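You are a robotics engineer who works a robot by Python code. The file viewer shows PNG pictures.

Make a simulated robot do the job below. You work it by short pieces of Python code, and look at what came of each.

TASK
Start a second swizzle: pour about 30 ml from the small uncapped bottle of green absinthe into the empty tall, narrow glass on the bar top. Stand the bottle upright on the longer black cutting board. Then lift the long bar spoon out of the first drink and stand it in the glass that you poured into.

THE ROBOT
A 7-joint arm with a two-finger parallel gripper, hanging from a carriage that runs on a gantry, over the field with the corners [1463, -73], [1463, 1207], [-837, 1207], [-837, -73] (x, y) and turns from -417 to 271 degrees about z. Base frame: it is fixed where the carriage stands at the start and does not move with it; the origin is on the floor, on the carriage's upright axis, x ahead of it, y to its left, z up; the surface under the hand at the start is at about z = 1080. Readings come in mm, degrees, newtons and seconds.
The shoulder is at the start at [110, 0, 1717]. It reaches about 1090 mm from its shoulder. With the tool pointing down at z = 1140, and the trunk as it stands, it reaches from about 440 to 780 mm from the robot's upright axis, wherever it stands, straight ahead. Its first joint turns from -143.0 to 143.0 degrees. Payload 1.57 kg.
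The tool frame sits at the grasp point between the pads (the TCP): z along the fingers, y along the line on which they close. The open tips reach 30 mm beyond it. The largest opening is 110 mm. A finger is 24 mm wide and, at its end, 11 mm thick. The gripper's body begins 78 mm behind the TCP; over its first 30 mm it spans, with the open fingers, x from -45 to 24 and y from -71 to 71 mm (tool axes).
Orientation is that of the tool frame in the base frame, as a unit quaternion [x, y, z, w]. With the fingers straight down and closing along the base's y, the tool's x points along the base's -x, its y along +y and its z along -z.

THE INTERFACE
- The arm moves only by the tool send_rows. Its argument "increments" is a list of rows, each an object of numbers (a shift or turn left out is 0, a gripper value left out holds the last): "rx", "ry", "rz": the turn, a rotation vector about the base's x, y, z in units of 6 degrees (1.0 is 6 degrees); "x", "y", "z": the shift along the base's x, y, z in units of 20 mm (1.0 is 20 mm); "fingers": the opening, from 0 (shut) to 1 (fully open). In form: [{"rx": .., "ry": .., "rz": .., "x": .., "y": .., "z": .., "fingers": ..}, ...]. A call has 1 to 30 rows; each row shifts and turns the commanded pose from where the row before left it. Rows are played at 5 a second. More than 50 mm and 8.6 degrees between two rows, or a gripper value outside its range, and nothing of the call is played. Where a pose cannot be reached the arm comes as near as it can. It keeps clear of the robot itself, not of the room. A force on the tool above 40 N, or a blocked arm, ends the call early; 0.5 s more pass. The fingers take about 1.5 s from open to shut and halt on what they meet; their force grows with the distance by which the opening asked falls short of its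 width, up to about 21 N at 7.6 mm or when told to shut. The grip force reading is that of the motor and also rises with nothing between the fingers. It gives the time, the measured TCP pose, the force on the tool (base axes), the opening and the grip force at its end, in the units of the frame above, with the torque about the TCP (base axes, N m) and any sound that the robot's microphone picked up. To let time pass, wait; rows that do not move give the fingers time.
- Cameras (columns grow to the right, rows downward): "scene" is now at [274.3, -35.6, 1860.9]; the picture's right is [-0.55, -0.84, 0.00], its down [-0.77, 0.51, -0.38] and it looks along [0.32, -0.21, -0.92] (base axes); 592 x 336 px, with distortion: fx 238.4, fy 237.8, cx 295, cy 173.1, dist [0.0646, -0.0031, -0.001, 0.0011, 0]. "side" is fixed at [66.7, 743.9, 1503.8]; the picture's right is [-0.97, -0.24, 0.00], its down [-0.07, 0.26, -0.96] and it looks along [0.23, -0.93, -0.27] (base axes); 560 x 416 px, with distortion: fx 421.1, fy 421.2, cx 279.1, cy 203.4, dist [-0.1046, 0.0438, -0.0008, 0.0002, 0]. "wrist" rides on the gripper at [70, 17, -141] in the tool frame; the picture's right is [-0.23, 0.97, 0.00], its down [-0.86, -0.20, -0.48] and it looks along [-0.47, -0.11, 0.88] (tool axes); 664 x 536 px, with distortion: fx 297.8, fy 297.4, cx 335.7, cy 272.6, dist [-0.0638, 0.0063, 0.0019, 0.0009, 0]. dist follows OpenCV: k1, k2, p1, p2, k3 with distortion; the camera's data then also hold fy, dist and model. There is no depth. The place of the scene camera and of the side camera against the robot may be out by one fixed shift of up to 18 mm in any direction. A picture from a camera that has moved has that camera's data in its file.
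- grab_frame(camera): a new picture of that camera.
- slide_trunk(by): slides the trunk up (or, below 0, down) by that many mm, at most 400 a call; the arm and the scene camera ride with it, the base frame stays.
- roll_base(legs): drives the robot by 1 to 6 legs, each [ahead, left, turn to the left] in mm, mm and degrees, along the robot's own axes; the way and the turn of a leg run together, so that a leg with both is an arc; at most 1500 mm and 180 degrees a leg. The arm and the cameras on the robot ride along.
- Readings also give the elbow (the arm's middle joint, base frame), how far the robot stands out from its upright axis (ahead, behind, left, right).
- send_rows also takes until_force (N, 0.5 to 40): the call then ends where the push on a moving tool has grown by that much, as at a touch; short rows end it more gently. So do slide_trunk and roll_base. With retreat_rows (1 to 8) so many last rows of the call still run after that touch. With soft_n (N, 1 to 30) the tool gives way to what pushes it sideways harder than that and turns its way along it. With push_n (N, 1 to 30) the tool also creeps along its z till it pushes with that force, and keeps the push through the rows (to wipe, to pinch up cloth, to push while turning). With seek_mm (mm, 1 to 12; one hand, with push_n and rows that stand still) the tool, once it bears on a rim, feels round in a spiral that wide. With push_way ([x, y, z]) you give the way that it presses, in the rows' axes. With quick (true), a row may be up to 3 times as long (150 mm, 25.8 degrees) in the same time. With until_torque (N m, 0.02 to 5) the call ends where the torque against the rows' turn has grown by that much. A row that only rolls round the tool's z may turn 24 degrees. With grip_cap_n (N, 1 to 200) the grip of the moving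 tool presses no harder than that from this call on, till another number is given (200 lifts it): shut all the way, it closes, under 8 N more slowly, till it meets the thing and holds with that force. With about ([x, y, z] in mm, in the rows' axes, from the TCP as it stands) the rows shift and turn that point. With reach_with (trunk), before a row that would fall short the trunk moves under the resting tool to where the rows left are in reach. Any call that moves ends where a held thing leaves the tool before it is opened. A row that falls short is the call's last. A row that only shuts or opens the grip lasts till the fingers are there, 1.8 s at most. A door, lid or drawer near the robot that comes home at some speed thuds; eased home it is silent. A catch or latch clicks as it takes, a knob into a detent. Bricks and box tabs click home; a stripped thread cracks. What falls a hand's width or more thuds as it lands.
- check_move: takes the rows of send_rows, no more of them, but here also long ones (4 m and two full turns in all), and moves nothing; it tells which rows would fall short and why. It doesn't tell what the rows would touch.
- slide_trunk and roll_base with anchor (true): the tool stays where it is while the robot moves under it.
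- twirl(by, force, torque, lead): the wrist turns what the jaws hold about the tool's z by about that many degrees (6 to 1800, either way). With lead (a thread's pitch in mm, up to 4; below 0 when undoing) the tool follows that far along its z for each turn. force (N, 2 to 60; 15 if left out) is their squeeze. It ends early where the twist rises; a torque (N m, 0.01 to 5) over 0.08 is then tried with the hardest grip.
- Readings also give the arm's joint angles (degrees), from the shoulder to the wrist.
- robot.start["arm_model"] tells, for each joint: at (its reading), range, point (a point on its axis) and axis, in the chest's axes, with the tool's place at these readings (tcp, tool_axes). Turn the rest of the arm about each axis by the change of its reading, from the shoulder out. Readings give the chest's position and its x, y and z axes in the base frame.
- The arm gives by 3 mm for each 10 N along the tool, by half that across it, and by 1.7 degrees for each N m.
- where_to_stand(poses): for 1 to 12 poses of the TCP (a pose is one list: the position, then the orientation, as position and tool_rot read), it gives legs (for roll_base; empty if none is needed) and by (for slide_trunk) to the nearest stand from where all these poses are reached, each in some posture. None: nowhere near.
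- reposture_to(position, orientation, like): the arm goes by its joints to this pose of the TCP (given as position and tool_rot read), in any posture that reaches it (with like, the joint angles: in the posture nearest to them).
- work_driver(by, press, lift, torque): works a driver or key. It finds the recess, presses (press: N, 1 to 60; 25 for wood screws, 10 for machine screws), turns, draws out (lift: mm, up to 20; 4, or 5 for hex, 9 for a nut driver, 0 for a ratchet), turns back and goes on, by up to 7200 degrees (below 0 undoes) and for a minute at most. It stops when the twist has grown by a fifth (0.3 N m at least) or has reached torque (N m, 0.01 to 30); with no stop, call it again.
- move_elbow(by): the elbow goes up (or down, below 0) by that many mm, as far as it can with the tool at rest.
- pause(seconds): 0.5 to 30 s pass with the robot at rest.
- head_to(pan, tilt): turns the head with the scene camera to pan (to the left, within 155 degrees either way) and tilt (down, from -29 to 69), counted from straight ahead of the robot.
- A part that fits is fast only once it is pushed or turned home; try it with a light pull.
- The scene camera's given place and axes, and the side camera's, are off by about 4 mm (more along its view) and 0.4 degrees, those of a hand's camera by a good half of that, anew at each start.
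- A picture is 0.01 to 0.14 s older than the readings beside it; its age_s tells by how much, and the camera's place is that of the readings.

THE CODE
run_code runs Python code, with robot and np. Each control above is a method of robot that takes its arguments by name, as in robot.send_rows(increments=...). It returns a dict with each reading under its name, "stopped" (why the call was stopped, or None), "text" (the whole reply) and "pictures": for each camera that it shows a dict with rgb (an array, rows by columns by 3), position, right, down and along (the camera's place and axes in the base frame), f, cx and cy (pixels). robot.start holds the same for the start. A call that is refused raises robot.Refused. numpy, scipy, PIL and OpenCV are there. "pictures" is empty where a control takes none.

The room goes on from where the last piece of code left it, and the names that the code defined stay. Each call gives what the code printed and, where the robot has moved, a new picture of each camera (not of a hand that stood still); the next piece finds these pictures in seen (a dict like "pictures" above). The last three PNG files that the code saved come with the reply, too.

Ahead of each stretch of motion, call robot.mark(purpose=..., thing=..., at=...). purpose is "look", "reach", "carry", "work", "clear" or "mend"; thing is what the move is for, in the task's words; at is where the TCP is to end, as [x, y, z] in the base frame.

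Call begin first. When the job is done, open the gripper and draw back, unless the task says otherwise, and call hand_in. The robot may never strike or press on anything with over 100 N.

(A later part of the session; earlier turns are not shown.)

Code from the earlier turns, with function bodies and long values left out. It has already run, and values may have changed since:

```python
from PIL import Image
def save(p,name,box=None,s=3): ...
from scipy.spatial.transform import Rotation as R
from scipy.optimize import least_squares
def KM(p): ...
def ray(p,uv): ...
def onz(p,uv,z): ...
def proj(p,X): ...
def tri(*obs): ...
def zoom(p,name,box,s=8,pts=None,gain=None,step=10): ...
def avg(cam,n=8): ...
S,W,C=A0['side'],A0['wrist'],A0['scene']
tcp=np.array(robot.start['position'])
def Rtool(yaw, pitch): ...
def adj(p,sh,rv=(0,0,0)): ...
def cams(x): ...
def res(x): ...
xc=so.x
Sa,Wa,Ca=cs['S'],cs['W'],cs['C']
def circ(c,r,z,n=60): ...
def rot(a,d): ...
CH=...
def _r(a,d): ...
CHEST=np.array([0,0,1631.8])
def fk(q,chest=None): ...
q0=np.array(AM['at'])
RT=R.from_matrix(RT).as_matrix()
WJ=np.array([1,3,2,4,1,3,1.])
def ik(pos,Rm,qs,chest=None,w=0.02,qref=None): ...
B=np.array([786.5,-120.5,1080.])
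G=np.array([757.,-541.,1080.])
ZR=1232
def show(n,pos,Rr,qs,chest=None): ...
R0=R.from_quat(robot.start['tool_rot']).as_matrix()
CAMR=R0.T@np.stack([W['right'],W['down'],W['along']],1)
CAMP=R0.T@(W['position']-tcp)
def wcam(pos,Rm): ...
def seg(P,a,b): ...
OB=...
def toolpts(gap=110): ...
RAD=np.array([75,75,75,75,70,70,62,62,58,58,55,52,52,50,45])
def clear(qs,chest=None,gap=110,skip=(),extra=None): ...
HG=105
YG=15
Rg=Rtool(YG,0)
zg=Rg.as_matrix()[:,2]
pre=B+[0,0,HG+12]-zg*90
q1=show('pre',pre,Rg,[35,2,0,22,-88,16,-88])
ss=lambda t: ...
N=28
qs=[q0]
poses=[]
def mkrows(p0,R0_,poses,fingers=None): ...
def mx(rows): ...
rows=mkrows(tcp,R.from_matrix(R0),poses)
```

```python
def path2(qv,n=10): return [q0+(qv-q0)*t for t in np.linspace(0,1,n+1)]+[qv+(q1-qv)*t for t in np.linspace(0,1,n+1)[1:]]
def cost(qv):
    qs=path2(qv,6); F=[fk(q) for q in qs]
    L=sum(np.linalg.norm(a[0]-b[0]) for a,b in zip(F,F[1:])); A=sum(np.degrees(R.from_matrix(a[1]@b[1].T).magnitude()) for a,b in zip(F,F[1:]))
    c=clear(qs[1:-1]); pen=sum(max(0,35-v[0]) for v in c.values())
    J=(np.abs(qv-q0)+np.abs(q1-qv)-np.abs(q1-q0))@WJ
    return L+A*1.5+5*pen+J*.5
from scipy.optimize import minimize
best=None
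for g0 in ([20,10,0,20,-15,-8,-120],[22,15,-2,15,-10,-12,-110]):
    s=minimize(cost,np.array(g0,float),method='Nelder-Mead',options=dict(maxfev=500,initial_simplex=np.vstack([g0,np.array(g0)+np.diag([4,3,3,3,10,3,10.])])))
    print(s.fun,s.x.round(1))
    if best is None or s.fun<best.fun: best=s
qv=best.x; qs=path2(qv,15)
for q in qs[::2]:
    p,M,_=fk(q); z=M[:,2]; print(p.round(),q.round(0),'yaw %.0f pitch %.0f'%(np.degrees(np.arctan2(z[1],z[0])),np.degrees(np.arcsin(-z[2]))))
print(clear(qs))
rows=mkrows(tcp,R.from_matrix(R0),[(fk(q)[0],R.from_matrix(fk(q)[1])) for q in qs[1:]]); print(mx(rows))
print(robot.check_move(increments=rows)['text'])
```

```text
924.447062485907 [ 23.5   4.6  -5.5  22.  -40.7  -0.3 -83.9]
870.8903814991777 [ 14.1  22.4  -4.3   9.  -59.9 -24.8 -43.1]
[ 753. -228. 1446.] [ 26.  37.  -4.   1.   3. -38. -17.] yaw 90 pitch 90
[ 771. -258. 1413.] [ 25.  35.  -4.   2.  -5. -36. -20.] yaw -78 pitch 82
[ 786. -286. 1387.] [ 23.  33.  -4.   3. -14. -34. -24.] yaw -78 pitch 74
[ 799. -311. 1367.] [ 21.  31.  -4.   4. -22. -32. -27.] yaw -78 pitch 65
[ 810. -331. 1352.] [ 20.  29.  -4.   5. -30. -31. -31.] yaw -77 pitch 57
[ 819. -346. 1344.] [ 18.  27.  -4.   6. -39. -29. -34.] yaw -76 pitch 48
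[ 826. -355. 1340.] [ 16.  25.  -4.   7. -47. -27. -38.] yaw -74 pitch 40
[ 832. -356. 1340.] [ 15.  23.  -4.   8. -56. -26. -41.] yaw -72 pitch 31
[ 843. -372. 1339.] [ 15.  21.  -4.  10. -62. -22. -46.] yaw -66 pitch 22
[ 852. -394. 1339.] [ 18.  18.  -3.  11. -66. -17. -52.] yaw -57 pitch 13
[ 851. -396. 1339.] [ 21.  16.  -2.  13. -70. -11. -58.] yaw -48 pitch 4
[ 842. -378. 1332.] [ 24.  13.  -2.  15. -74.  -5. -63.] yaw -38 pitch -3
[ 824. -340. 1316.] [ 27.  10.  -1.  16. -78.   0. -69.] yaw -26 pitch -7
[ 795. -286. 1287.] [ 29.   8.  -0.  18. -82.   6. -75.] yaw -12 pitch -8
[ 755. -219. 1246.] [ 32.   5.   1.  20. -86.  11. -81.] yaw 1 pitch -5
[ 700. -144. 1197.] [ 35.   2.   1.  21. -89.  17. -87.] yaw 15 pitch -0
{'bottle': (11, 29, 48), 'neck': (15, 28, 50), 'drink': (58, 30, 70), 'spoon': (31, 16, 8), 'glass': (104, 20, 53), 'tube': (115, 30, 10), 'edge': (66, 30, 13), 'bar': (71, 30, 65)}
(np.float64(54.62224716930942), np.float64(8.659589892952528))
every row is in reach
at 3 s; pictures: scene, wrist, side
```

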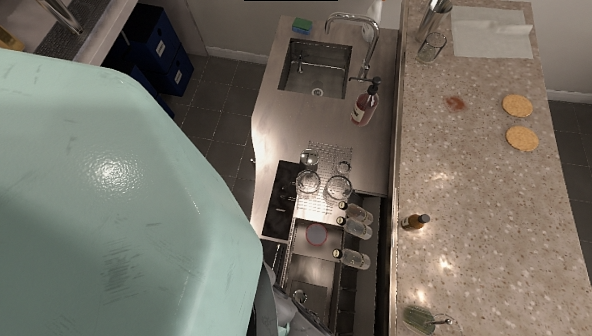

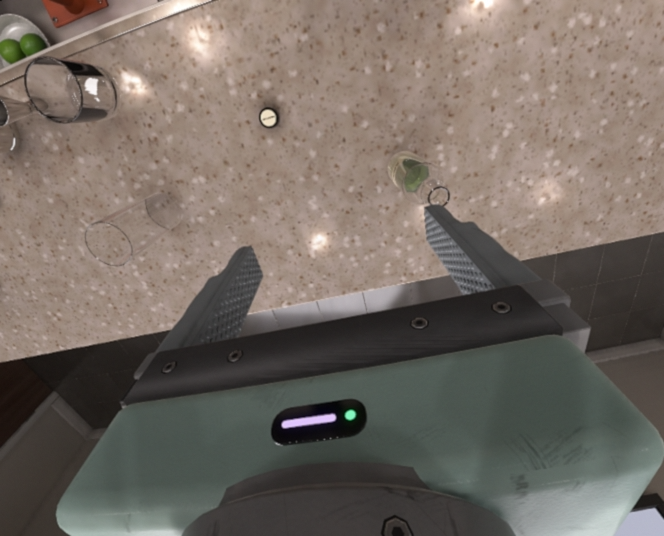

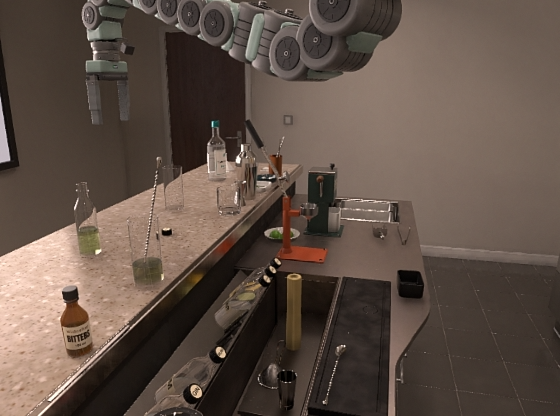

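```python
pre=B+[0,0,HG+15]-zg*100
q1=show('pre',pre,Rg,[35,2,0,22,-88,16,-88])
qv=np.array([26,6,-3,22.5,-12,-10,-110.])
qs=path2(qv,15)
for q in qs[::3]:
    p,M,_=fk(q); z=M[:,2]; print(p.round(),q.round(0),'yaw %.0f pitch %.0f'%(np.degrees(np.arctan2(z[1],z[0])),np.degrees(np.arcsin(-z[2]))))
print(clear(qs))
PQ=lambda q:(fk(q)[0],R.from_matrix(fk(q)[1]))
YP=-10;PSI=20
def Rpour(th,yaw=None,psi=None):
    yaw=YP if yaw is None else yaw; psi=PSI if psi is None else psi
    return R.from_euler('z',yaw,degrees=True)*R.from_euler('x',th,degrees=True)*R.from_euler('z',-psi,degrees=True)*Rtool(0,0)
ch=[PQ(q) for q in qs[3::3]]+[(B+[0,0,HG],Rg),(B+[0,-40,HG+70],Rtool(10,0)),(np.array([775,-400,1270.]),Rpour(40,psi=10)),(np.array([772,-456,1256.]),Rpour(90))]
print(robot.check_move(increments=mkrows(tcp,R.from_matrix(R0),ch))['text'])
ch+=[(np.array([765,-400,1300.]),Rtool(-10,0)),(np.array([560,-400,1280.]),Rtool(-20,0)),(np.array([300,-400,1220.]),Rtool(-40,0)),(np.array([80,-340,1150.]),Rtool(-60,0)),(np.array([80,-340,1045.]),Rtool(-60,0))]
print(robot.check_move(increments=mkrows(tcp,R.from_matrix(R0),ch))['text'])
q=q1
for p,Rr in ch[10:]: q=show(str(p),p,Rr,q)
```

```text
pre err 0.0 [ 35.8   1.9   1.9  21.9 -89.2  17.  -85.4]
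    [(115, -3, 1501), (124, -13, 1372), (150, -41, 1250), (237, -110, 1187), (338, -183, 1195), (464, -206, 1200)]
[ 753. -228. 1446.] [ 26.  37.  -4.   1.   3. -38. -17.] yaw 90 pitch 90
[ 829. -262. 1357.] [ 26.  31.  -4.   5.   0. -32. -36.] yaw -18 pitch 74
[ 870. -290. 1287.] [ 26.  24.  -4.   9.  -3. -27. -54.] yaw -21 pitch 59
[ 870. -310. 1240.] [ 26.  18.  -4.  14.  -6. -21. -73.] yaw -24 pitch 43
[ 833. -318. 1221.] [ 26.  12.  -3.  18.  -9. -16. -91.] yaw -27 pitch 27
[ 762. -309. 1232.] [  26.    6.   -3.   22.  -12.  -10. -110.] yaw -29 pitch 12
[ 733. -344. 1286.] [  28.    5.   -2.   22.  -27.   -5. -105.] yaw -33 pitch -2
[ 717. -330. 1326.] [  30.    4.   -1.   22.  -43.    1. -100.] yaw -28 pitch -14
[ 713. -279. 1330.] [ 32.   4.  -0.  22. -58.   6. -95.] yaw -15 pitch -19
[ 711. -211. 1287.] [ 34.   3.   1.  22. -74.  12. -90.] yaw 1 pitch -14
[ 690. -146. 1200.] [ 36.   2.   2.  22. -89.  17. -85.] yaw 15 pitch -0
{'bottle': (45, 29, 48), 'neck': (40, 28, 48), 'drink': (60, 30, 60), 'spoon': (86, 11, 9), 'glass': (108, 18, 53), 'tube': (113, 30, 10), 'edge': (70, 30, 14), 'bar': (67, 12, 49)}
every row is in reach
every row is in reach
[ 786.5 -120.5 1185. ] err 0.0 [ 30.8   6.6  -2.2  16.1 -88.4  14.7 -98. ]
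    [(129, -11, 1503), (168, -32, 1381), (225, -54, 1267), (325, -105, 1203), (433, -165, 1191), (561, -180, 1185)]
[ 786.5 -160.5 1255. ] err 0.0 [  28.9    6.2    0.3   20.2 -101.1   13.3  -74.9]
    [(128, -10, 1503), (164, -30, 1380), (218, -61, 1267), (322, -120, 1222), (430, -180, 1243), (557, -200, 1254)]
[ 775. -400. 1270.] err 0.0 [  43.8    9.9   -3.7   18.1 -133.9   10.1  -11.9]
    [(134, -23, 1506), (183, -64, 1393), (253, -108, 1294), (350, -185, 1262), (441, -266, 1288), (554, -329, 1295)]
[ 772. -456. 1256.] err 0.0 [  51.3   14.6   -3.4   14.7 -135.8   16.5   38.2]
    [(140, -37, 1511), (199, -105, 1418), (273, -174, 1337), (362, -265, 1316), (444, -355, 1344), (556, -417, 1335)]
[ 765. -400. 1300.] err 0.0 [  48.7   10.4   -3.6   17.3 -110.4   12.5  -72.3]
    [(133, -26, 1506), (180, -74, 1395), (246, -125, 1297), (337, -210, 1264), (421, -299, 1287), (535, -359, 1300)]
[ 560. -400. 1280.] err 0.0 [  60.4    0.6    0.6   27.5 -112.7   14.9  -58. ]
    [(111, -1, 1501), (112, -5, 1371), (127, -36, 1249), (185, -140, 1207), (243, -240, 1254), (341, -320, 1279)]
[ 300. -400. 1220.] err 0.0 [ 98.2  -7.3   5.   30.5 -87.6  17.8 -78.1]
    [(113, 24, 1504), (114, 73, 1383), (95, 89, 1260), (75, -10, 1187), (69, -133, 1208), (121, -250, 1220)]
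[  80. -340. 1150.] err 0.0 [ 138.7   -8.1   13.5   26.4  -61.7   24.  -100.8]
    [(130, 18, 1504), (160, 64, 1387), (137, 118, 1275), (56, 79, 1186), (-24, -12, 1163), (-36, -138, 1150)]
[  80. -340. 1045.] err 0.0 [ 134.1   -5.3    8.6   18.7  -65.3   26.9 -120.8]
    [(122, 12, 1503), (140, 45, 1378), (122, 80, 1256), (57, 50, 1149), (-23, -19, 1086), (-36, -138, 1045)]
at 3 s; pictures: scene, wrist, side
```

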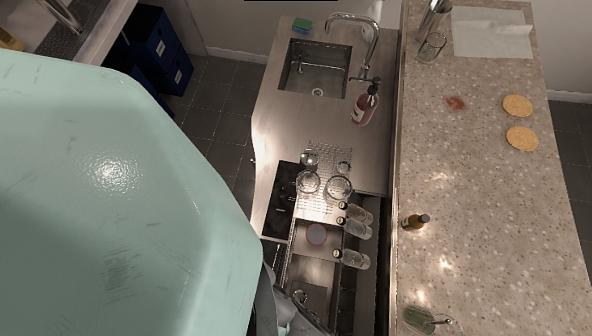

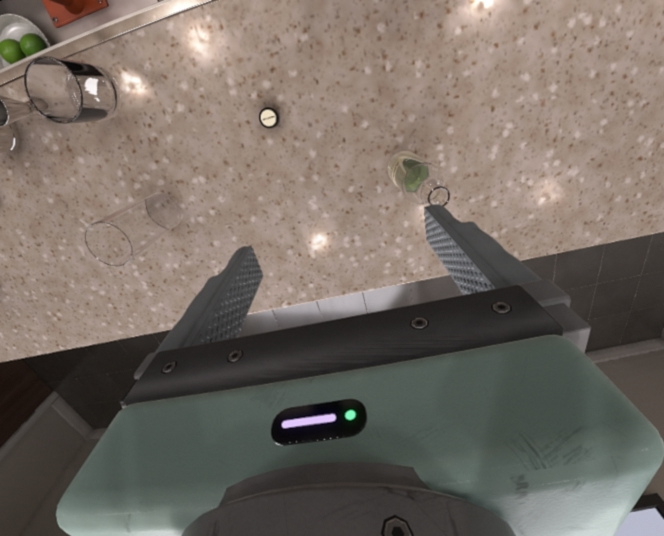

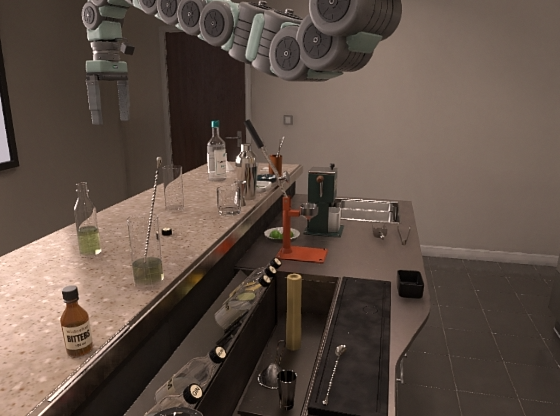

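```python
from scipy.interpolate import CubicSpline,PchipInterpolator
from scipy.spatial.transform import RotationSpline,Slerp
def ypr(y,p,r): return Rtool(y,p)*R.from_euler('z',r,degrees=True)
print(np.degrees((ypr(-36,90,144)*R.from_matrix(R0).inv()).magnitude()))
ts=[0,.3,.55,.7,.85,1]
K=np.array([[*tcp,-36,90,144],[750,-255,1365,-36,55,95],[728,-262,1295,-36,20,50],[706,-245,1262,-25,0,27],[690,-200,1230,-5,-6,10],[*pre,15,0,0]])
sp=CubicSpline(ts,K,bc_type='natural')
def sim(poses,q,chest=None,w=.5):
    qs=[]
    for p,Rr in poses:
        q,e=ik(p,Rr.as_matrix(),q,chest,w=w); qs.append(q)
        if e>3: print('err',e,p)
    return qs
tt=np.linspace(0,1,29)[1:]; tt=.75*tt+.25*ss(tt)
app=[(k[:3],ypr(*k[3:])) for k in sp(tt)]
qs=sim(app,q0)
for q,(p,_) in list(zip(qs,app))[1::2]: print(p.round(),q.round())
print(clear(qs))
rows=mkrows(tcp,R.from_matrix(R0),app); print(mx(rows),robot.check_move(increments=rows)['text'])
ch2=app[1:14:4]+app[14:]+ch[10:]
print(len(ch2),robot.check_move(increments=mkrows(tcp,R.from_matrix(R0),ch2))['text'])
```

```text
0.16205682887045678
err 7.345711023332008 [ 753.54100056 -230.30253907 1438.40200555]
err 6.875989507463004 [ 753.66466121 -233.2695397  1430.728228  ]
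err 4.099195082229114 [ 753.73499818 -236.36690454 1422.59482381]
err 6.872492679611169 [ 753.12773614 -246.02061852 1395.52255077]
err 21.36176368788918 [ 752.44446051 -249.19474441 1385.61333931]
err 24.122647741313628 [ 751.39940789 -252.25487881 1375.25487356]
err 10.31791979753676 [ 749.9124882  -255.14157405 1364.43915261]
err 4.232218453886512 [ 747.91146357 -257.77868736 1353.19564572]
err 3.181802882204583 [ 723.81109357 -260.5256925  1287.86680715]
err 3.493105213526688 [ 717.95617504 -257.3266404  1279.00741189]
err 3.507231875680789 [ 712.0213479  -252.38962867 1270.60136982]
err 3.4193506416179114 [ 706.28175499 -245.41366192 1262.41426821]
err 3.276702745326742 [ 700.99667234 -236.28712912 1254.27830596]
err 3.0382875940516856 [ 696.42411655 -225.5343872  1246.25898358]
[ 754. -233. 1431.] [ 45.  36. -17.   3.   7. -36. -19.]
[ 754. -240. 1414.] [ 63.  35. -29.   4.   5. -34. -23.]
[ 753. -246. 1396.] [ 73.  33. -36.   5.  -2. -32. -31.]
[ 751. -252. 1375.] [ 64.  23. -36.  12. -38. -35. -58.]
[ 748. -258. 1353.] [ 47.  14. -36.  21. -65. -30. -94.]
[ 742. -262. 1330.] [  40.   10.  -36.   24.  -67.  -24. -115.]
[ 734. -263. 1308.] [  35.    6.  -33.   26.  -59.  -18. -134.]
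[ 724. -261. 1288.] [  32.    3.  -26.   27.  -39.  -13. -152.]
[ 712. -252. 1271.] [  28.    2.  -14.   27.  -14.   -8. -162.]
[ 701. -236. 1254.] [  22.    1.    0.   25.    4.   -4. -162.]
[ 693. -214. 1238.] [  13.   -0.   12.   24.   12.    1. -155.]
[ 689. -190. 1224.] [   5.   -1.   20.   22.   14.    4. -146.]
[ 689. -167. 1211.] [  -3.   -2.   26.   20.   13.    7. -138.]
[ 690. -146. 1200.] [ -10.   -3.   30.   18.   10.    9. -131.]
{'bottle': (43, 23, 50), 'neck': (46, 21, 50), 'drink': (55, 17, 12), 'spoon': (-8, 13, 10), 'tube': (116, 23, 10), 'edge': (70, 27, 14), 'bar': (75, 25, 69)}
(np.float64(14.526394811350997), np.float64(9.516433077845527)) every row is in reach
27 every row is in reach
at 3 s; pictures: scene, wrist, side
```

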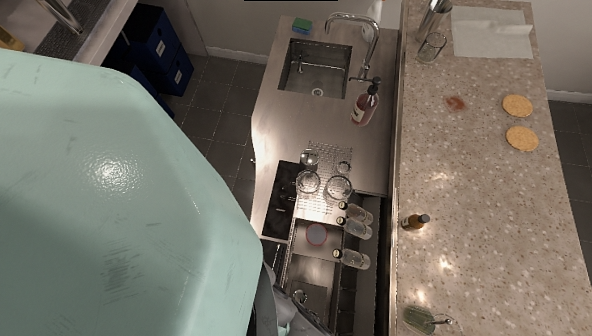

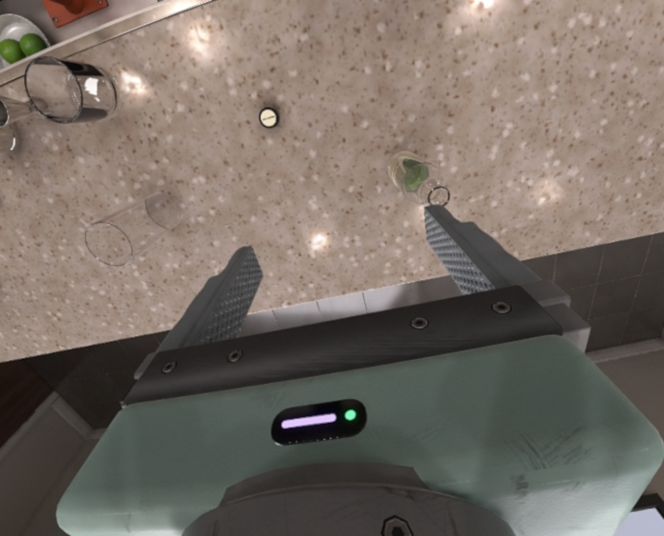

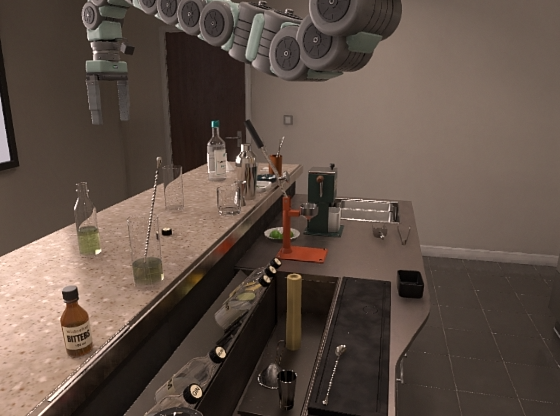

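```python
def cost(qv):
    qs=path2(qv,8); F=[fk(q) for q in qs]
    L=sum(np.linalg.norm(a[0]-b[0]) for a,b in zip(F,F[1:])); A=sum(np.degrees(R.from_matrix(a[1]@b[1].T).magnitude()) for a,b in zip(F,F[1:]))
    c=clear(qs[1:-1]); pen=sum(max(0,(70 if n=='spoon' else 40)-v[0]) for n,v in c.items())
    J=(np.abs(qv-q0)+np.abs(q1-qv)-np.abs(q1-q0))@WJ
    return L+A*1.5+5*pen+J*.5
g0=[25,5,-3,22,-20,-3,-115]
s=minimize(cost,np.array(g0,float),method='Nelder-Mead',options=dict(maxfev=900,initial_simplex=np.vstack([g0,np.array(g0)+np.diag([4,3,3,3,10,3,10.])])))
qv=s.x;print(s.fun,qv.round(1)); qs=path2(qv,20)
for q in qs[::4]:
    p,M,_=fk(q); z=M[:,2]; print(p.round(),q.round(0),'yaw %.0f pitch %.0f'%(np.degrees(np.arctan2(z[1],z[0])),np.degrees(np.arcsin(-z[2]))))
print(clear(qs))
```

```text
937.4125357804154 [ 18.1   3.4   0.2  22.2 -37.8   0.7 -75.3]
[ 753. -228. 1446.] [ 26.  37.  -4.   1.   3. -38. -17.] yaw 90 pitch 90
[ 844. -288. 1351.] [ 25.  30.  -3.   5.  -5. -30. -29.] yaw -32 pitch 69
[ 886. -332. 1287.] [ 23.  23.  -2.   9. -13. -22. -40.] yaw -35 pitch 48
[ 880. -343. 1260.] [ 21.  17.  -2.  14. -21. -15. -52.] yaw -34 pitch 27
[ 834. -303. 1264.] [ 20.  10.  -1.  18. -30.  -7. -64.] yaw -29 pitch 7
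[ 755. -206. 1285.] [ 18.   3.   0.  22. -38.   1. -75.] yaw -17 pitch -10
[ 742. -206. 1304.] [ 22.   3.   1.  22. -48.   4. -77.] yaw -12 pitch -15
[ 731. -194. 1306.] [ 25.   3.   1.  22. -58.   7. -79.] yaw -6 pitch -17
[ 721. -177. 1288.] [ 29.   3.   1.  22. -69.  10. -81.] yaw 2 pitch -15
[ 708. -160. 1252.] [ 32.   2.   2.  22. -79.  14. -83.] yaw 9 pitch -9
[ 690. -146. 1200.] [ 36.   2.   2.  22. -89.  17. -85.] yaw 15 pitch -0
{'bottle': (50, 37, 48), 'neck': (37, 34, 48), 'drink': (42, 19, 12), 'spoon': (70, 14, 9), 'tube': (113, 40, 10), 'edge': (70, 40, 14), 'bar': (74, 40, 65)}
at 3 s; pictures: none, as the robot has not moved
```

```python
qv=np.array([22,3.4,0.2,21.6,-36,0.9,-82]); qs=path2(qv,20); c=clear(qs); print(c)
assert min(v[0] for v in c.values())>30
def st(r):
    global last,CHEST
    last=r; CHEST=np.array(r['chest position'])
    print('t',r['time'],'stop',r['stopped'],'p',r['position'],'q',r['joint angles'],'F',r['ft_force'],'T',r['ft_torque'],'gap',r['finger_gap'],r['gripper_force'],'chest',r['chest position'],r.get('sound',''))
    return r
def hop(q):
    p,Rr=PQ(q); return st(robot.reposture_to(position=[float(v) for v in p],orientation=[float(v) for v in Rr.as_quat()],like=[float(v) for v in q]))
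robot.mark(purpose='reach',thing='small uncapped bottle of green absinthe',at=[float(v) for v in B+[0,0,HG]])
r=hop(qv)
qa=np.array(r['joint angles']); q1,e=ik(pre,Rg.as_matrix(),q1)
c=clear([qa+(q1-qa)*t for t in np.linspace(0,1,21)]); print(c)
if not r['stopped'] and min(v[0] for v in c.values())>30: r=hop(q1)
print(r['text'])
```

```text
{'bottle': (48, 37, 48), 'neck': (36, 34, 48), 'drink': (59, 38, 65), 'spoon': (86, 40, 55), 'tube': (113, 40, 10), 'edge': (70, 40, 14), 'bar': (74, 40, 65)}
Traceback (most recent call last):
  File "code16", line 12, in <module>
    r=hop(qv)
  File "code16", line 10, in hop
    p,Rr=PQ(q); return st(robot.reposture_to(position=[float(v) for v in p],orientation=[float(v) for v in Rr.as_quat()],like=[float(v) for v in q]))
                          ~~~~~~~~~~~~~~~~~~^^^^^^^^^^^^^^^^^^^^^^^^^^^^^^^^^^^^^^^^^^^^^^^^^^^^^^^^^^^^^^^^^^^^^^^^^^^^^^^^^^^^^^^^^^^^^^^^^^^^^^^^
Refused: it found no way there; nothing moved
at 3 s; pictures: scene, wrist, side
```

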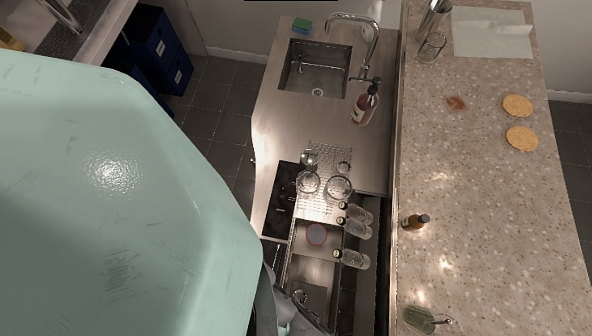

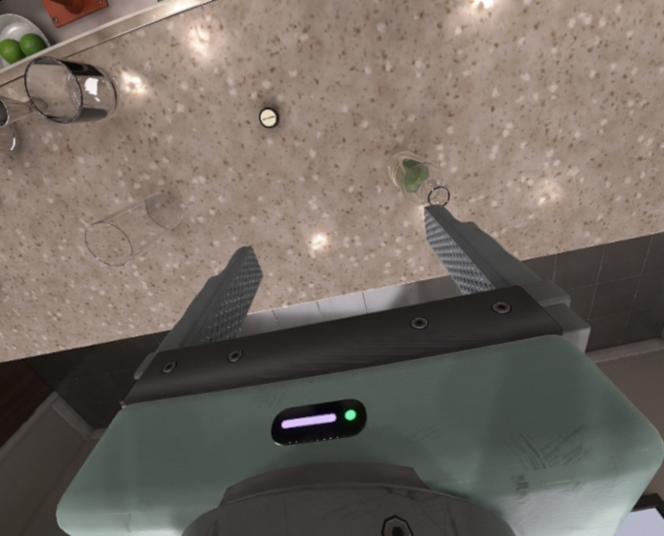

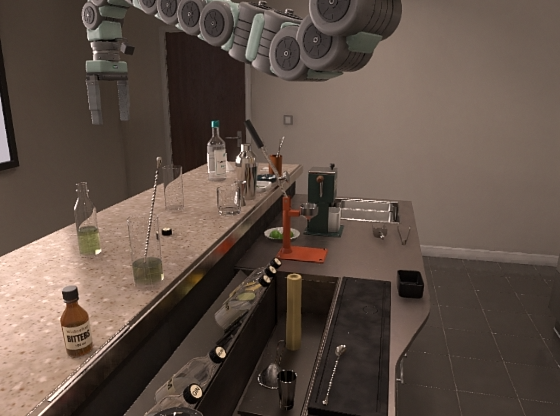

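```python
def dev(qa,qb):
    P=np.array([fk(qa+(qb-qa)*t)[0] for t in np.linspace(0,1,21)])
    L=P[0]+np.linspace(0,1,21)[:,None]*(P[-1]-P[0])
    return seg(P,P[0],P[-1]).max().round(),np.linalg.norm(P-L,axis=1).max().round(),(min(P[0,2],P[-1,2])-P[:,2].min()).round()
print(dev(q0,qv),dev(qv,q1),fk(qv)[0])
for v in ([22,10,-1,18,-25,-5,-70],[22,8,-1,20,-20,-8,-85],[22,5,-1,22,-20,-5,-95],[20,12,-1,17,-25,-10,-70]):
    v=np.array(v,float); qs=path2(v,20); P=np.array([fk(q)[0] for q in qs])
    print(v,fk(v)[0].round(),dev(q0,v),dev(v,q1),np.linalg.norm(np.diff(P,axis=0),axis=1).sum().round(),clear(qs))
```

```text
(np.float64(178.0), np.float64(205.0), np.float64(22.0)) (np.float64(45.0), np.float64(59.0), np.float64(0.0)) [ 741.41261832 -248.10990338 1266.20784535]
[ 22.  10.  -1.  18. -25.  -5. -70.] [ 833. -310. 1291.] (np.float64(75.0), np.float64(141.0), np.float64(12.0)) (np.float64(73.0), np.float64(97.0), np.float64(0.0)) 642.0 {'bottle': (41, 38, 48), 'neck': (27, 36, 50), 'drink': (60, 40, 60), 'spoon': (80, 17, 9), 'tube': (113, 40, 10), 'edge': (70, 40, 14), 'bar': (74, 40, 65)}
[ 22.   8.  -1.  20. -20.  -8. -85.] [ 799. -307. 1244.] (np.float64(87.0), np.float64(139.0), np.float64(9.0)) (np.float64(96.0), np.float64(119.0), np.float64(0.0)) 680.0 {'bottle': (42, 38, 48), 'neck': (32, 36, 50), 'drink': (60, 40, 60), 'spoon': (80, 16, 9), 'tube': (113, 40, 10), 'edge': (70, 40, 14), 'bar': (74, 40, 65)}
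[ 22.   5.  -1.  22. -20.  -5. -95.] [ 762. -280. 1255.] (np.float64(128.0), np.float64(168.0), np.float64(22.0)) (np.float64(80.0), np.float64(104.0), np.float64(0.0)) 677.0 {'bottle': (46, 38, 48), 'neck': (37, 36, 48), 'drink': (60, 40, 60), 'spoon': (80, 14, 9), 'tube': (113, 40, 10), 'edge': (70, 40, 14), 'bar': (74, 40, 65)}
[ 20.  12.  -1.  17. -25. -10. -70.] [ 851. -317. 1262.] (np.float64(45.0), np.float64(111.0), np.float64(2.0)) (np.float64(95.0), np.float64(123.0), np.float64(0.0)) 656.0 {'bottle': (37, 38, 48), 'neck': (25, 37, 50), 'drink': (60, 20, 10), 'spoon': (69, 18, 9), 'tube': (113, 40, 10), 'edge': (70, 40, 14), 'bar': (74, 40, 65)}
at 3 s; pictures: none, as the robot has not moved
```

```python
qv=np.array([22,5,-1,22,-20,-5,-95.])
robot.mark(purpose='reach',thing='small uncapped bottle of green absinthe',at=[float(v) for v in B+[0,0,HG]])
r=hop(qv)
qa=np.array(r['joint angles']); q1,e=ik(pre,Rg.as_matrix(),q1)
c=clear([qa+(q1-qa)*t for t in np.linspace(0,1,21)]); print(c)
if not r['stopped'] and min(v[0] for v in c.values())>30: r=hop(q1)
print(r['text'])
```

```text
t 6.8 stop the arm was blocked (forearm on something outside); the commanded pose is now the measured one p [819.6, -245.9, 1296.0] q [7.8, 20.6, -3.4, 13.9, -42.2, -30.9, -61.4] F [0.3, -0.4, 0.4] T [0.01, 0.0, -0.01] gap 109.9 0.1 chest [1.1, 1.3, 1633.8] 
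{'bottle': (29, 19, 48), 'neck': (17, 0, 59), 'drink': (60, 6, 9), 'spoon': (-3, 1, 8), 'glass': (110, 8, 53), 'tube': (114, 20, 10), 'edge': (70, 20, 14), 'bar': (75, 20, 59)}
time: 6.8
position: [819.6, -245.9, 1296.0]
tool_rot: [-0.372, 0.849, -0.377, -0.002]
ft_force: [0.3, -0.4, 0.4]
ft_torque: [0.01, 0.0, -0.01]
finger_gap: 109.9
gripper_force: 0.1
joint angles: [7.8, 20.6, -3.4, 13.9, -42.2, -30.9, -61.4]
elbow: [536.2, -27.3, 1428.1]
the forearm leant on something, up to 54 N
trunk travel left (down, up): [-572.0, 23.0]
robot x, y, heading: [1.0, -1.8, 0.1]
stands out: [877.0, 140.0, 102.0, 301.0]
chest position: [1.1, 1.3, 1633.8]
chest axes: [[1.0, -0.0001, 0.0], [0.0001, 1.0, 0.0], [0.0, 0.0, 1.0]]
head pan, tilt: [100.1, 68.8]
hardest press of base, trunk or arm so far: 46 N
stops so far: 1
stopped: the arm was blocked (forearm on something outside); the commanded pose is now the measured one
at 7 s; hardest press of base, trunk or arm so far: 46 N; pictures: scene, wrist, side
```

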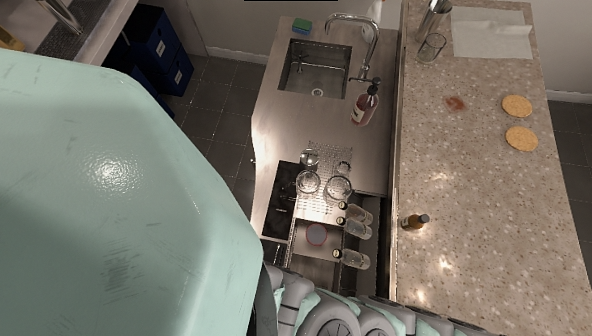

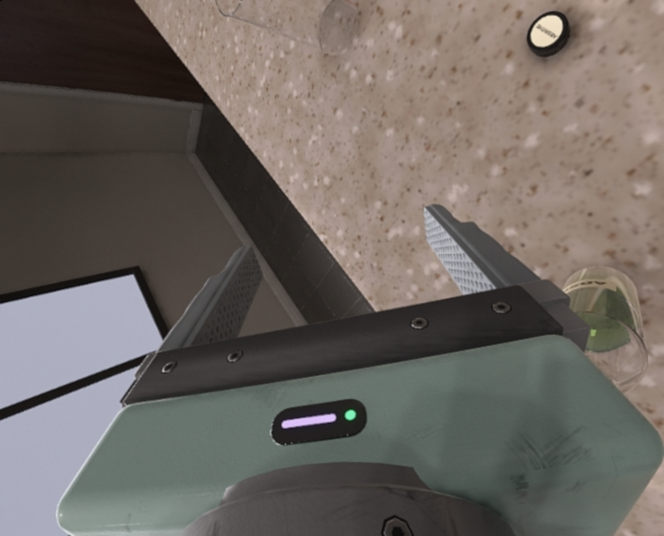

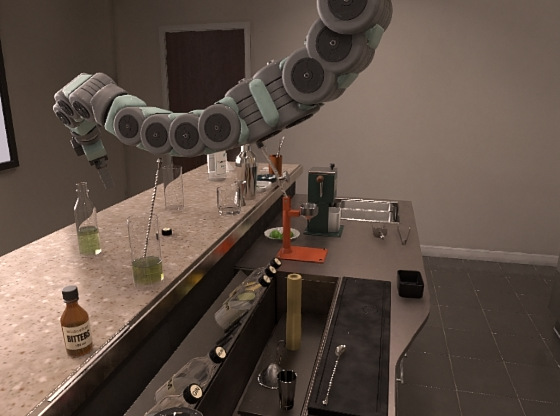

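```python
adjS=lambda p:adj(p,xc[0:3]+xc[3:6],xc[6:9])
adjC=lambda p:adj(p,xc[0:3]+xc[9:12],xc[12:15])
S2=adjS(avg('side',4))
a=zoom(Sa,None,(50,110,200,295),5);b=zoom(S2,None,(50,110,200,295),5)
Image.fromarray(np.hstack([a,b])).save('a.png')
print(fk(qa)[2].round()); print(clear([qa]))
```

```text
[[ 1.110e+02  1.000e+00  1.719e+03]
 [ 1.110e+02  1.000e+00  1.634e+03]
 [ 1.340e+02 -2.000e+00  1.573e+03]
 [ 1.760e+02 -8.000e+00  1.524e+03]
 [ 2.330e+02 -1.500e+01  1.493e+03]
 [ 2.900e+02 -1.900e+01  1.462e+03]
 [ 3.480e+02 -1.900e+01  1.432e+03]
 [ 4.110e+02 -2.100e+01  1.416e+03]
 [ 4.760e+02 -2.300e+01  1.416e+03]
 [ 5.390e+02 -2.500e+01  1.431e+03]
 [ 5.970e+02 -2.900e+01  1.461e+03]
 [ 6.500e+02 -3.200e+01  1.489e+03]
 [ 7.100e+02 -5.700e+01  1.491e+03]
 [ 7.550e+02 -9.500e+01  1.466e+03]
 [ 7.720e+02 -1.340e+02  1.423e+03]
 [ 8.210e+02 -2.450e+02  1.299e+03]]
{'bottle': (67, 0, 33), 'neck': (17, 0, 59), 'drink': (111, 0, 8), 'spoon': (-1, 0, 8)}
at 7 s; hardest press of base, trunk or arm so far: 46 N; pictures: a.png
```

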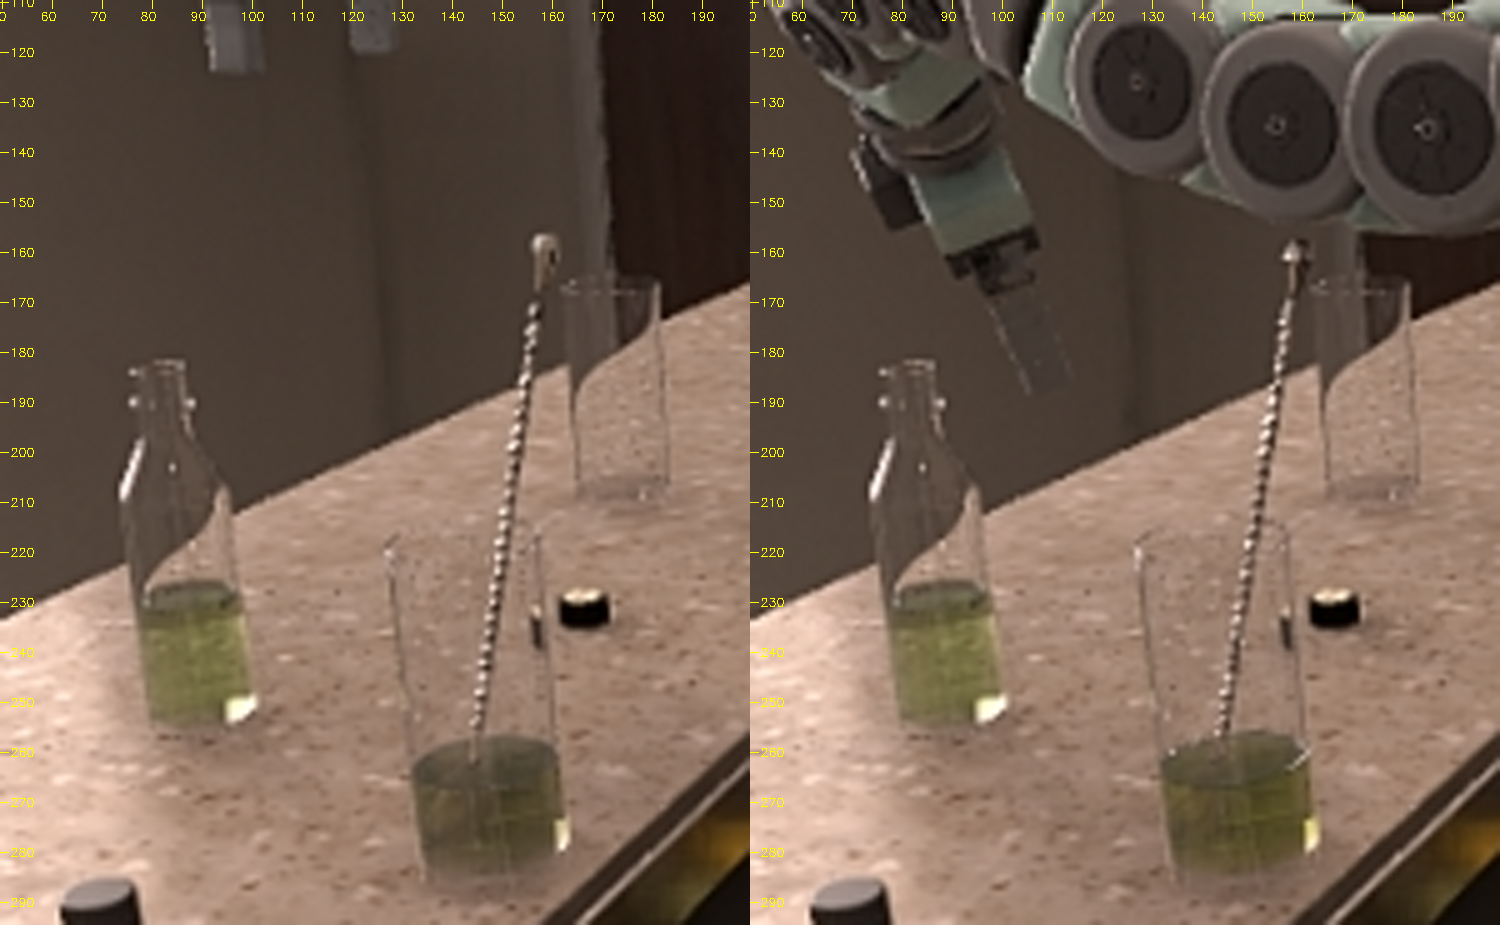

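```python
CAX=np.eye(3)
def fk(q,chest=None):
    c,M=(CHEST,CAX) if chest is None else (np.array(chest[:3],float),_r((0,0,1),chest[3]))
    p=c+M@np.array([110,0,85.]);ps=[p]
    for j,a,l in CH:
        M=M@_r(a,q[j]); p=p-M[:,2]*l; ps.append(p)
    return p,M@RT,np.array(ps)
def st(r):
    global last,CHEST,CAX
    last=r; CHEST=np.array(r['chest position']); CAX=np.array(r['chest axes']).T
    ex=[l for l in r['text'].split('\n') if not l.startswith(('time','position','tool_rot','ft_','finger_gap','gripper_force','joint angles','elbow','trunk travel','robot x','stands out','chest','head pan','hardest','stops so far'))]
    print('t',r['time'],'stop',r['stopped'],'p',r['position'],'q',r['joint angles'],'F',r['ft_force'],'T',r['ft_torque'],'gap',r['finger_gap'],r['gripper_force'],'chest',r['chest position'],r['robot x, y, heading'][2],ex)
    return r
for t in np.linspace(0,1,5): print(clear([qa],chest=[1,1-69*t,1653,-5*t]))
robot.mark(purpose='mend',thing='long bar spoon',at=[796,-386,1316])
r=st(robot.slide_trunk(by=20))
if not r['stopped']: r=st(robot.roll_base(legs=[[0,-69,-5]]))
print(fk(r['joint angles'])[0],clear([r['joint angles']]))
```

```text
{'bottle': (81, 0, 33), 'neck': (35, 0, 59), 'spoon': (14, 0, 8)}
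{'bottle': (96, 0, 59), 'neck': (53, 0, 59), 'spoon': (31, 0, 8)}
{'bottle': (113, 0, 59), 'neck': (80, 0, 59), 'spoon': (53, 0, 8)}
{'neck': (105, 0, 69), 'spoon': (76, 0, 8)}
{'spoon': (101, 0, 8)}
t 7.7 stop None p [818.3, -246.3, 1316.5] q [7.0, 20.5, -2.7, 13.9, -41.5, -30.9, -61.4] F [-0.3, -1.9, 0.5] T [-0.04, 0.01, 0.02] gap 109.9 0.1 chest [0.2, 0.6, 1654.9] 0.1 []
t 8.9 stop None p [790.5, -383.3, 1316.3] q [7.0, 20.5, -2.7, 13.9, -41.5, -30.9, -61.4] F [0.3, 0.1, -1.1] T [-0.01, -0.02, -0.02] gap 109.9 0.1 chest [-2.7, -67.2, 1653.6] -5.1 []
[ 790.40599137 -384.68446302 1315.06974599] {'spoon': (100, 0, 8)}
at 9 s; hardest press of base, trunk or arm so far: 46 N; pictures: scene, wrist, side
```

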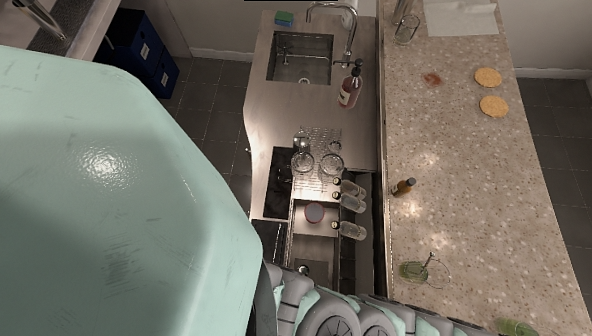

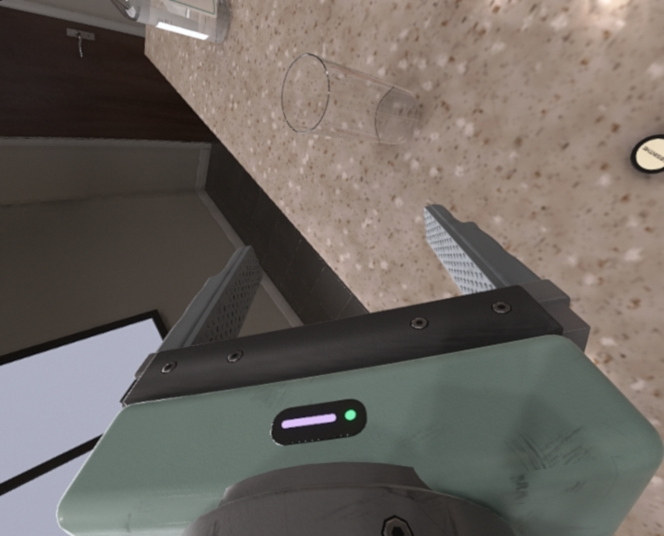

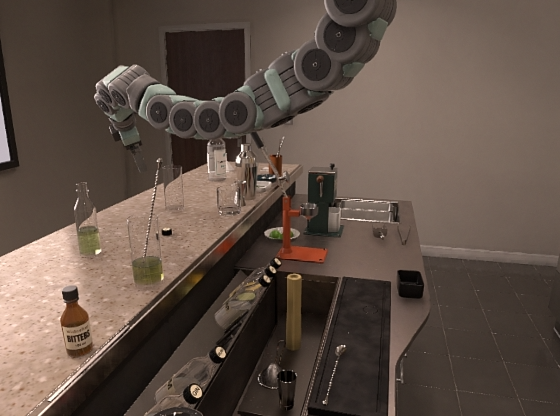

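```python
W2=avg('wrist',6); C2=adjC(avg('scene',4)); S2=adjS(avg('side',8))
pts=np.vstack([circ(G,32,ZR),circ(G,32,1080),circ(G,30,1092)])
zoom(W2,'a.png',(272,42,432,155),8,gain=2.2,pts=proj(W2,pts))
qa=np.array(last['joint angles'])
YG=20; Rg=Rtool(YG,0); zg=Rg.as_matrix()[:,2]; pre=B+[0,0,HG+15]-zg*100
q1=show('pre',pre,Rg,[25,2,0,22,-88,16,-88])
def ikj3(pos,Rm,qs,j3,chest=None):
    def f(v):
        q=np.insert(v,2,j3);p,M,_=fk(q,chest); return np.r_[p-pos,R.from_matrix(M@Rm.T).as_rotvec()*300]
    s=least_squares(f,np.delete(qs,2)); return np.insert(s.x,2,j3),np.linalg.norm(s.fun)
def bez(a,v,b,n): return [(1-t)**2*a+2*t*(1-t)*v+t*t*b for t in np.linspace(0,1,n+1)]
for v in ([12,6,-1,21,-48,-8,-80],[12,4,-1,21,-45,-4,-80],[14,8,-1,19,-50,-6,-80]):
    qs=bez(qa,np.array(v,float),q1,24); P=np.array([fk(q)[0] for q in qs])
    print(v,np.linalg.norm(np.diff(P,axis=0),axis=1).sum().round(),clear(qs)); print(P[::3].round().tolist())
```

```text
pre err 0.0 [ 25.1   1.4   0.8  21.3 -88.2  16.8 -90.5]
    [(110, -79, 1523), (118, -84, 1393), (145, -104, 1270), (237, -160, 1201), (345, -222, 1200), (473, -234, 1200)]
[12, 6, -1, 21, -48, -8, -80] 388.0 {'bottle': (36, 22, 50), 'neck': (30, 21, 50), 'drink': (74, 24, 55), 'spoon': (95, 2, 8), 'glass': (46, 9, 53), 'tube': (103, 24, 10), 'edge': (69, 24, 13), 'bar': (75, 24, 59)}
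[[790.0, -385.0, 1315.0], [804.0, -409.0, 1291.0], [807.0, -424.0, 1286.0], [801.0, -422.0, 1294.0], [791.0, -400.0, 1306.0], [778.0, -357.0, 1311.0], [760.0, -296.0, 1299.0], [734.0, -225.0, 1262.0], [693.0, -155.0, 1200.0]]
[12, 4, -1, 21, -45, -4, -80] 370.0 {'bottle': (36, 22, 48), 'neck': (28, 21, 50), 'drink': (74, 24, 55), 'spoon': (94, 2, 8), 'glass': (66, 8, 53), 'tube': (103, 24, 10), 'edge': (69, 24, 13), 'bar': (75, 24, 59)}
[[790.0, -385.0, 1315.0], [809.0, -404.0, 1280.0], [812.0, -410.0, 1269.0], [805.0, -401.0, 1274.0], [791.0, -372.0, 1284.0], [773.0, -327.0, 1290.0], [752.0, -270.0, 1282.0], [726.0, -209.0, 1252.0], [693.0, -155.0, 1200.0]]
[14, 8, -1, 19, -50, -6, -80] 406.0 {'bottle': (32, 22, 50), 'neck': (28, 21, 50), 'drink': (74, 24, 55), 'spoon': (98, 1, 8), 'glass': (46, 8, 53), 'tube': (103, 24, 10), 'edge': (69, 24, 13), 'bar': (75, 24, 59)}
[[790.0, -385.0, 1315.0], [810.0, -416.0, 1300.0], [817.0, -433.0, 1299.0], [815.0, -430.0, 1308.0], [807.0, -406.0, 1317.0], [792.0, -361.0, 1316.0], [771.0, -298.0, 1299.0], [739.0, -227.0, 1260.0], [693.0, -155.0, 1200.0]]
at 9 s; hardest press of base, trunk or arm so far: 46 N; pictures: a.png
```

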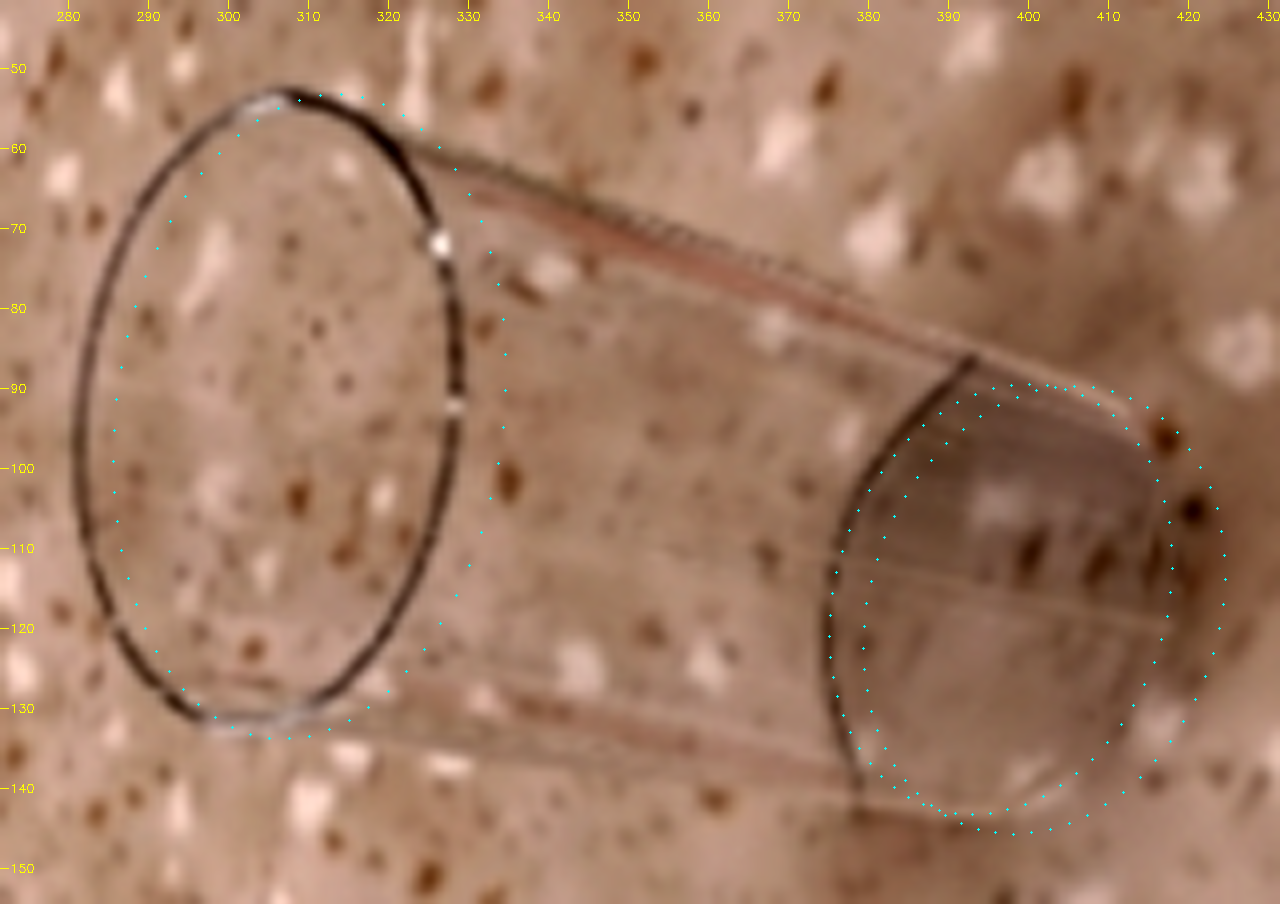

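```python
pre=B+[0,0,HG+15]-zg*108
q1=show('pre',pre,Rg,q1)
qs=bez(qa,np.array([13,4,-1,21.3,-45,-4,-80.]),q1,24); print(clear(qs))
CMD=[np.array(last['position']),R.from_quat(last['tool_rot'])]
def go(poses,fingers=None,check=True,**kw):
    global CMD
    rows=mkrows(CMD[0],CMD[1],poses,fingers); m=mx(rows); assert m[0]<=50 and m[1]<=8.6,m
    if check:
        t=robot.check_move(increments=rows)['text']; assert t.startswith('every'),t
    r=st(robot.send_rows(increments=rows,**kw))
    CMD=[np.array(r['position']),R.from_quat(r['tool_rot'])] if r['stopped'] else [np.array(poses[-1][0]),poses[-1][1]]
    return r
app=[PQ(q) for q in qs[1:]]
print(mx(mkrows(*CMD,app)),robot.check_move(increments=mkrows(*CMD,app+[(B+[0,0,HG],Rg)]+ch[11:14]))['text'])
for j3 in (-15,15):
    q=qa.copy();L=[]
    for p,Rr in app[:10]:
        q,e=ikj3(p,Rr.as_matrix(),q,j3);L.append(q)
    print(j3,q.round(),clear(L))
robot.mark(purpose='reach',thing='small uncapped bottle of green absinthe',at=[float(v) for v in B+[0,0,HG]])
r=go(app[:10]); print(qs[10].round(1))
```

```text
pre err 0.0 [ 25.8   1.1   1.1  21.6 -87.7  17.  -90.2]
    [(110, -78, 1523), (115, -83, 1393), (140, -103, 1269), (231, -160, 1200), (338, -224, 1200), (466, -237, 1200)]
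{'bottle': (43, 22, 48), 'neck': (35, 21, 50), 'drink': (73, 24, 60), 'spoon': (95, 2, 8), 'glass': (58, 9, 53), 'tube': (101, 24, 10), 'edge': (70, 24, 14), 'bar': (74, 24, 65)}
(np.float64(29.851127668704194), np.float64(6.083018490973178)) every row is in reach
-15 [ 31.   9. -15.  18. -67.  -7. -83.] {'drink': (98, 8, 10), 'spoon': (93, 5, 9), 'glass': (58, 8, 53)}
15 [ -7.   8.  15.  18. -38. -12. -59.] {'spoon': (95, 0, 8), 'glass': (58, 8, 53)}
t 11.4 stop None p [796.4, -401.3, 1282.7] q [5.5, 9.0, 5.0, 18.7, -46.5, -10.5, -68.8] F [-0.3, -1.1, -0.6] T [0.02, 0.02, 0.01] gap 109.9 0.1 chest [-2.7, -67.4, 1653.6] -5.1 ["joints allow a turn about the tool's z of: [250.0, -140.0]"]
[ 13.2   9.1  -1.2  18.8 -51.2  -9.5 -75.4]
at 11 s; hardest press of base, trunk or arm so far: 46 N; pictures: scene, wrist, side
```

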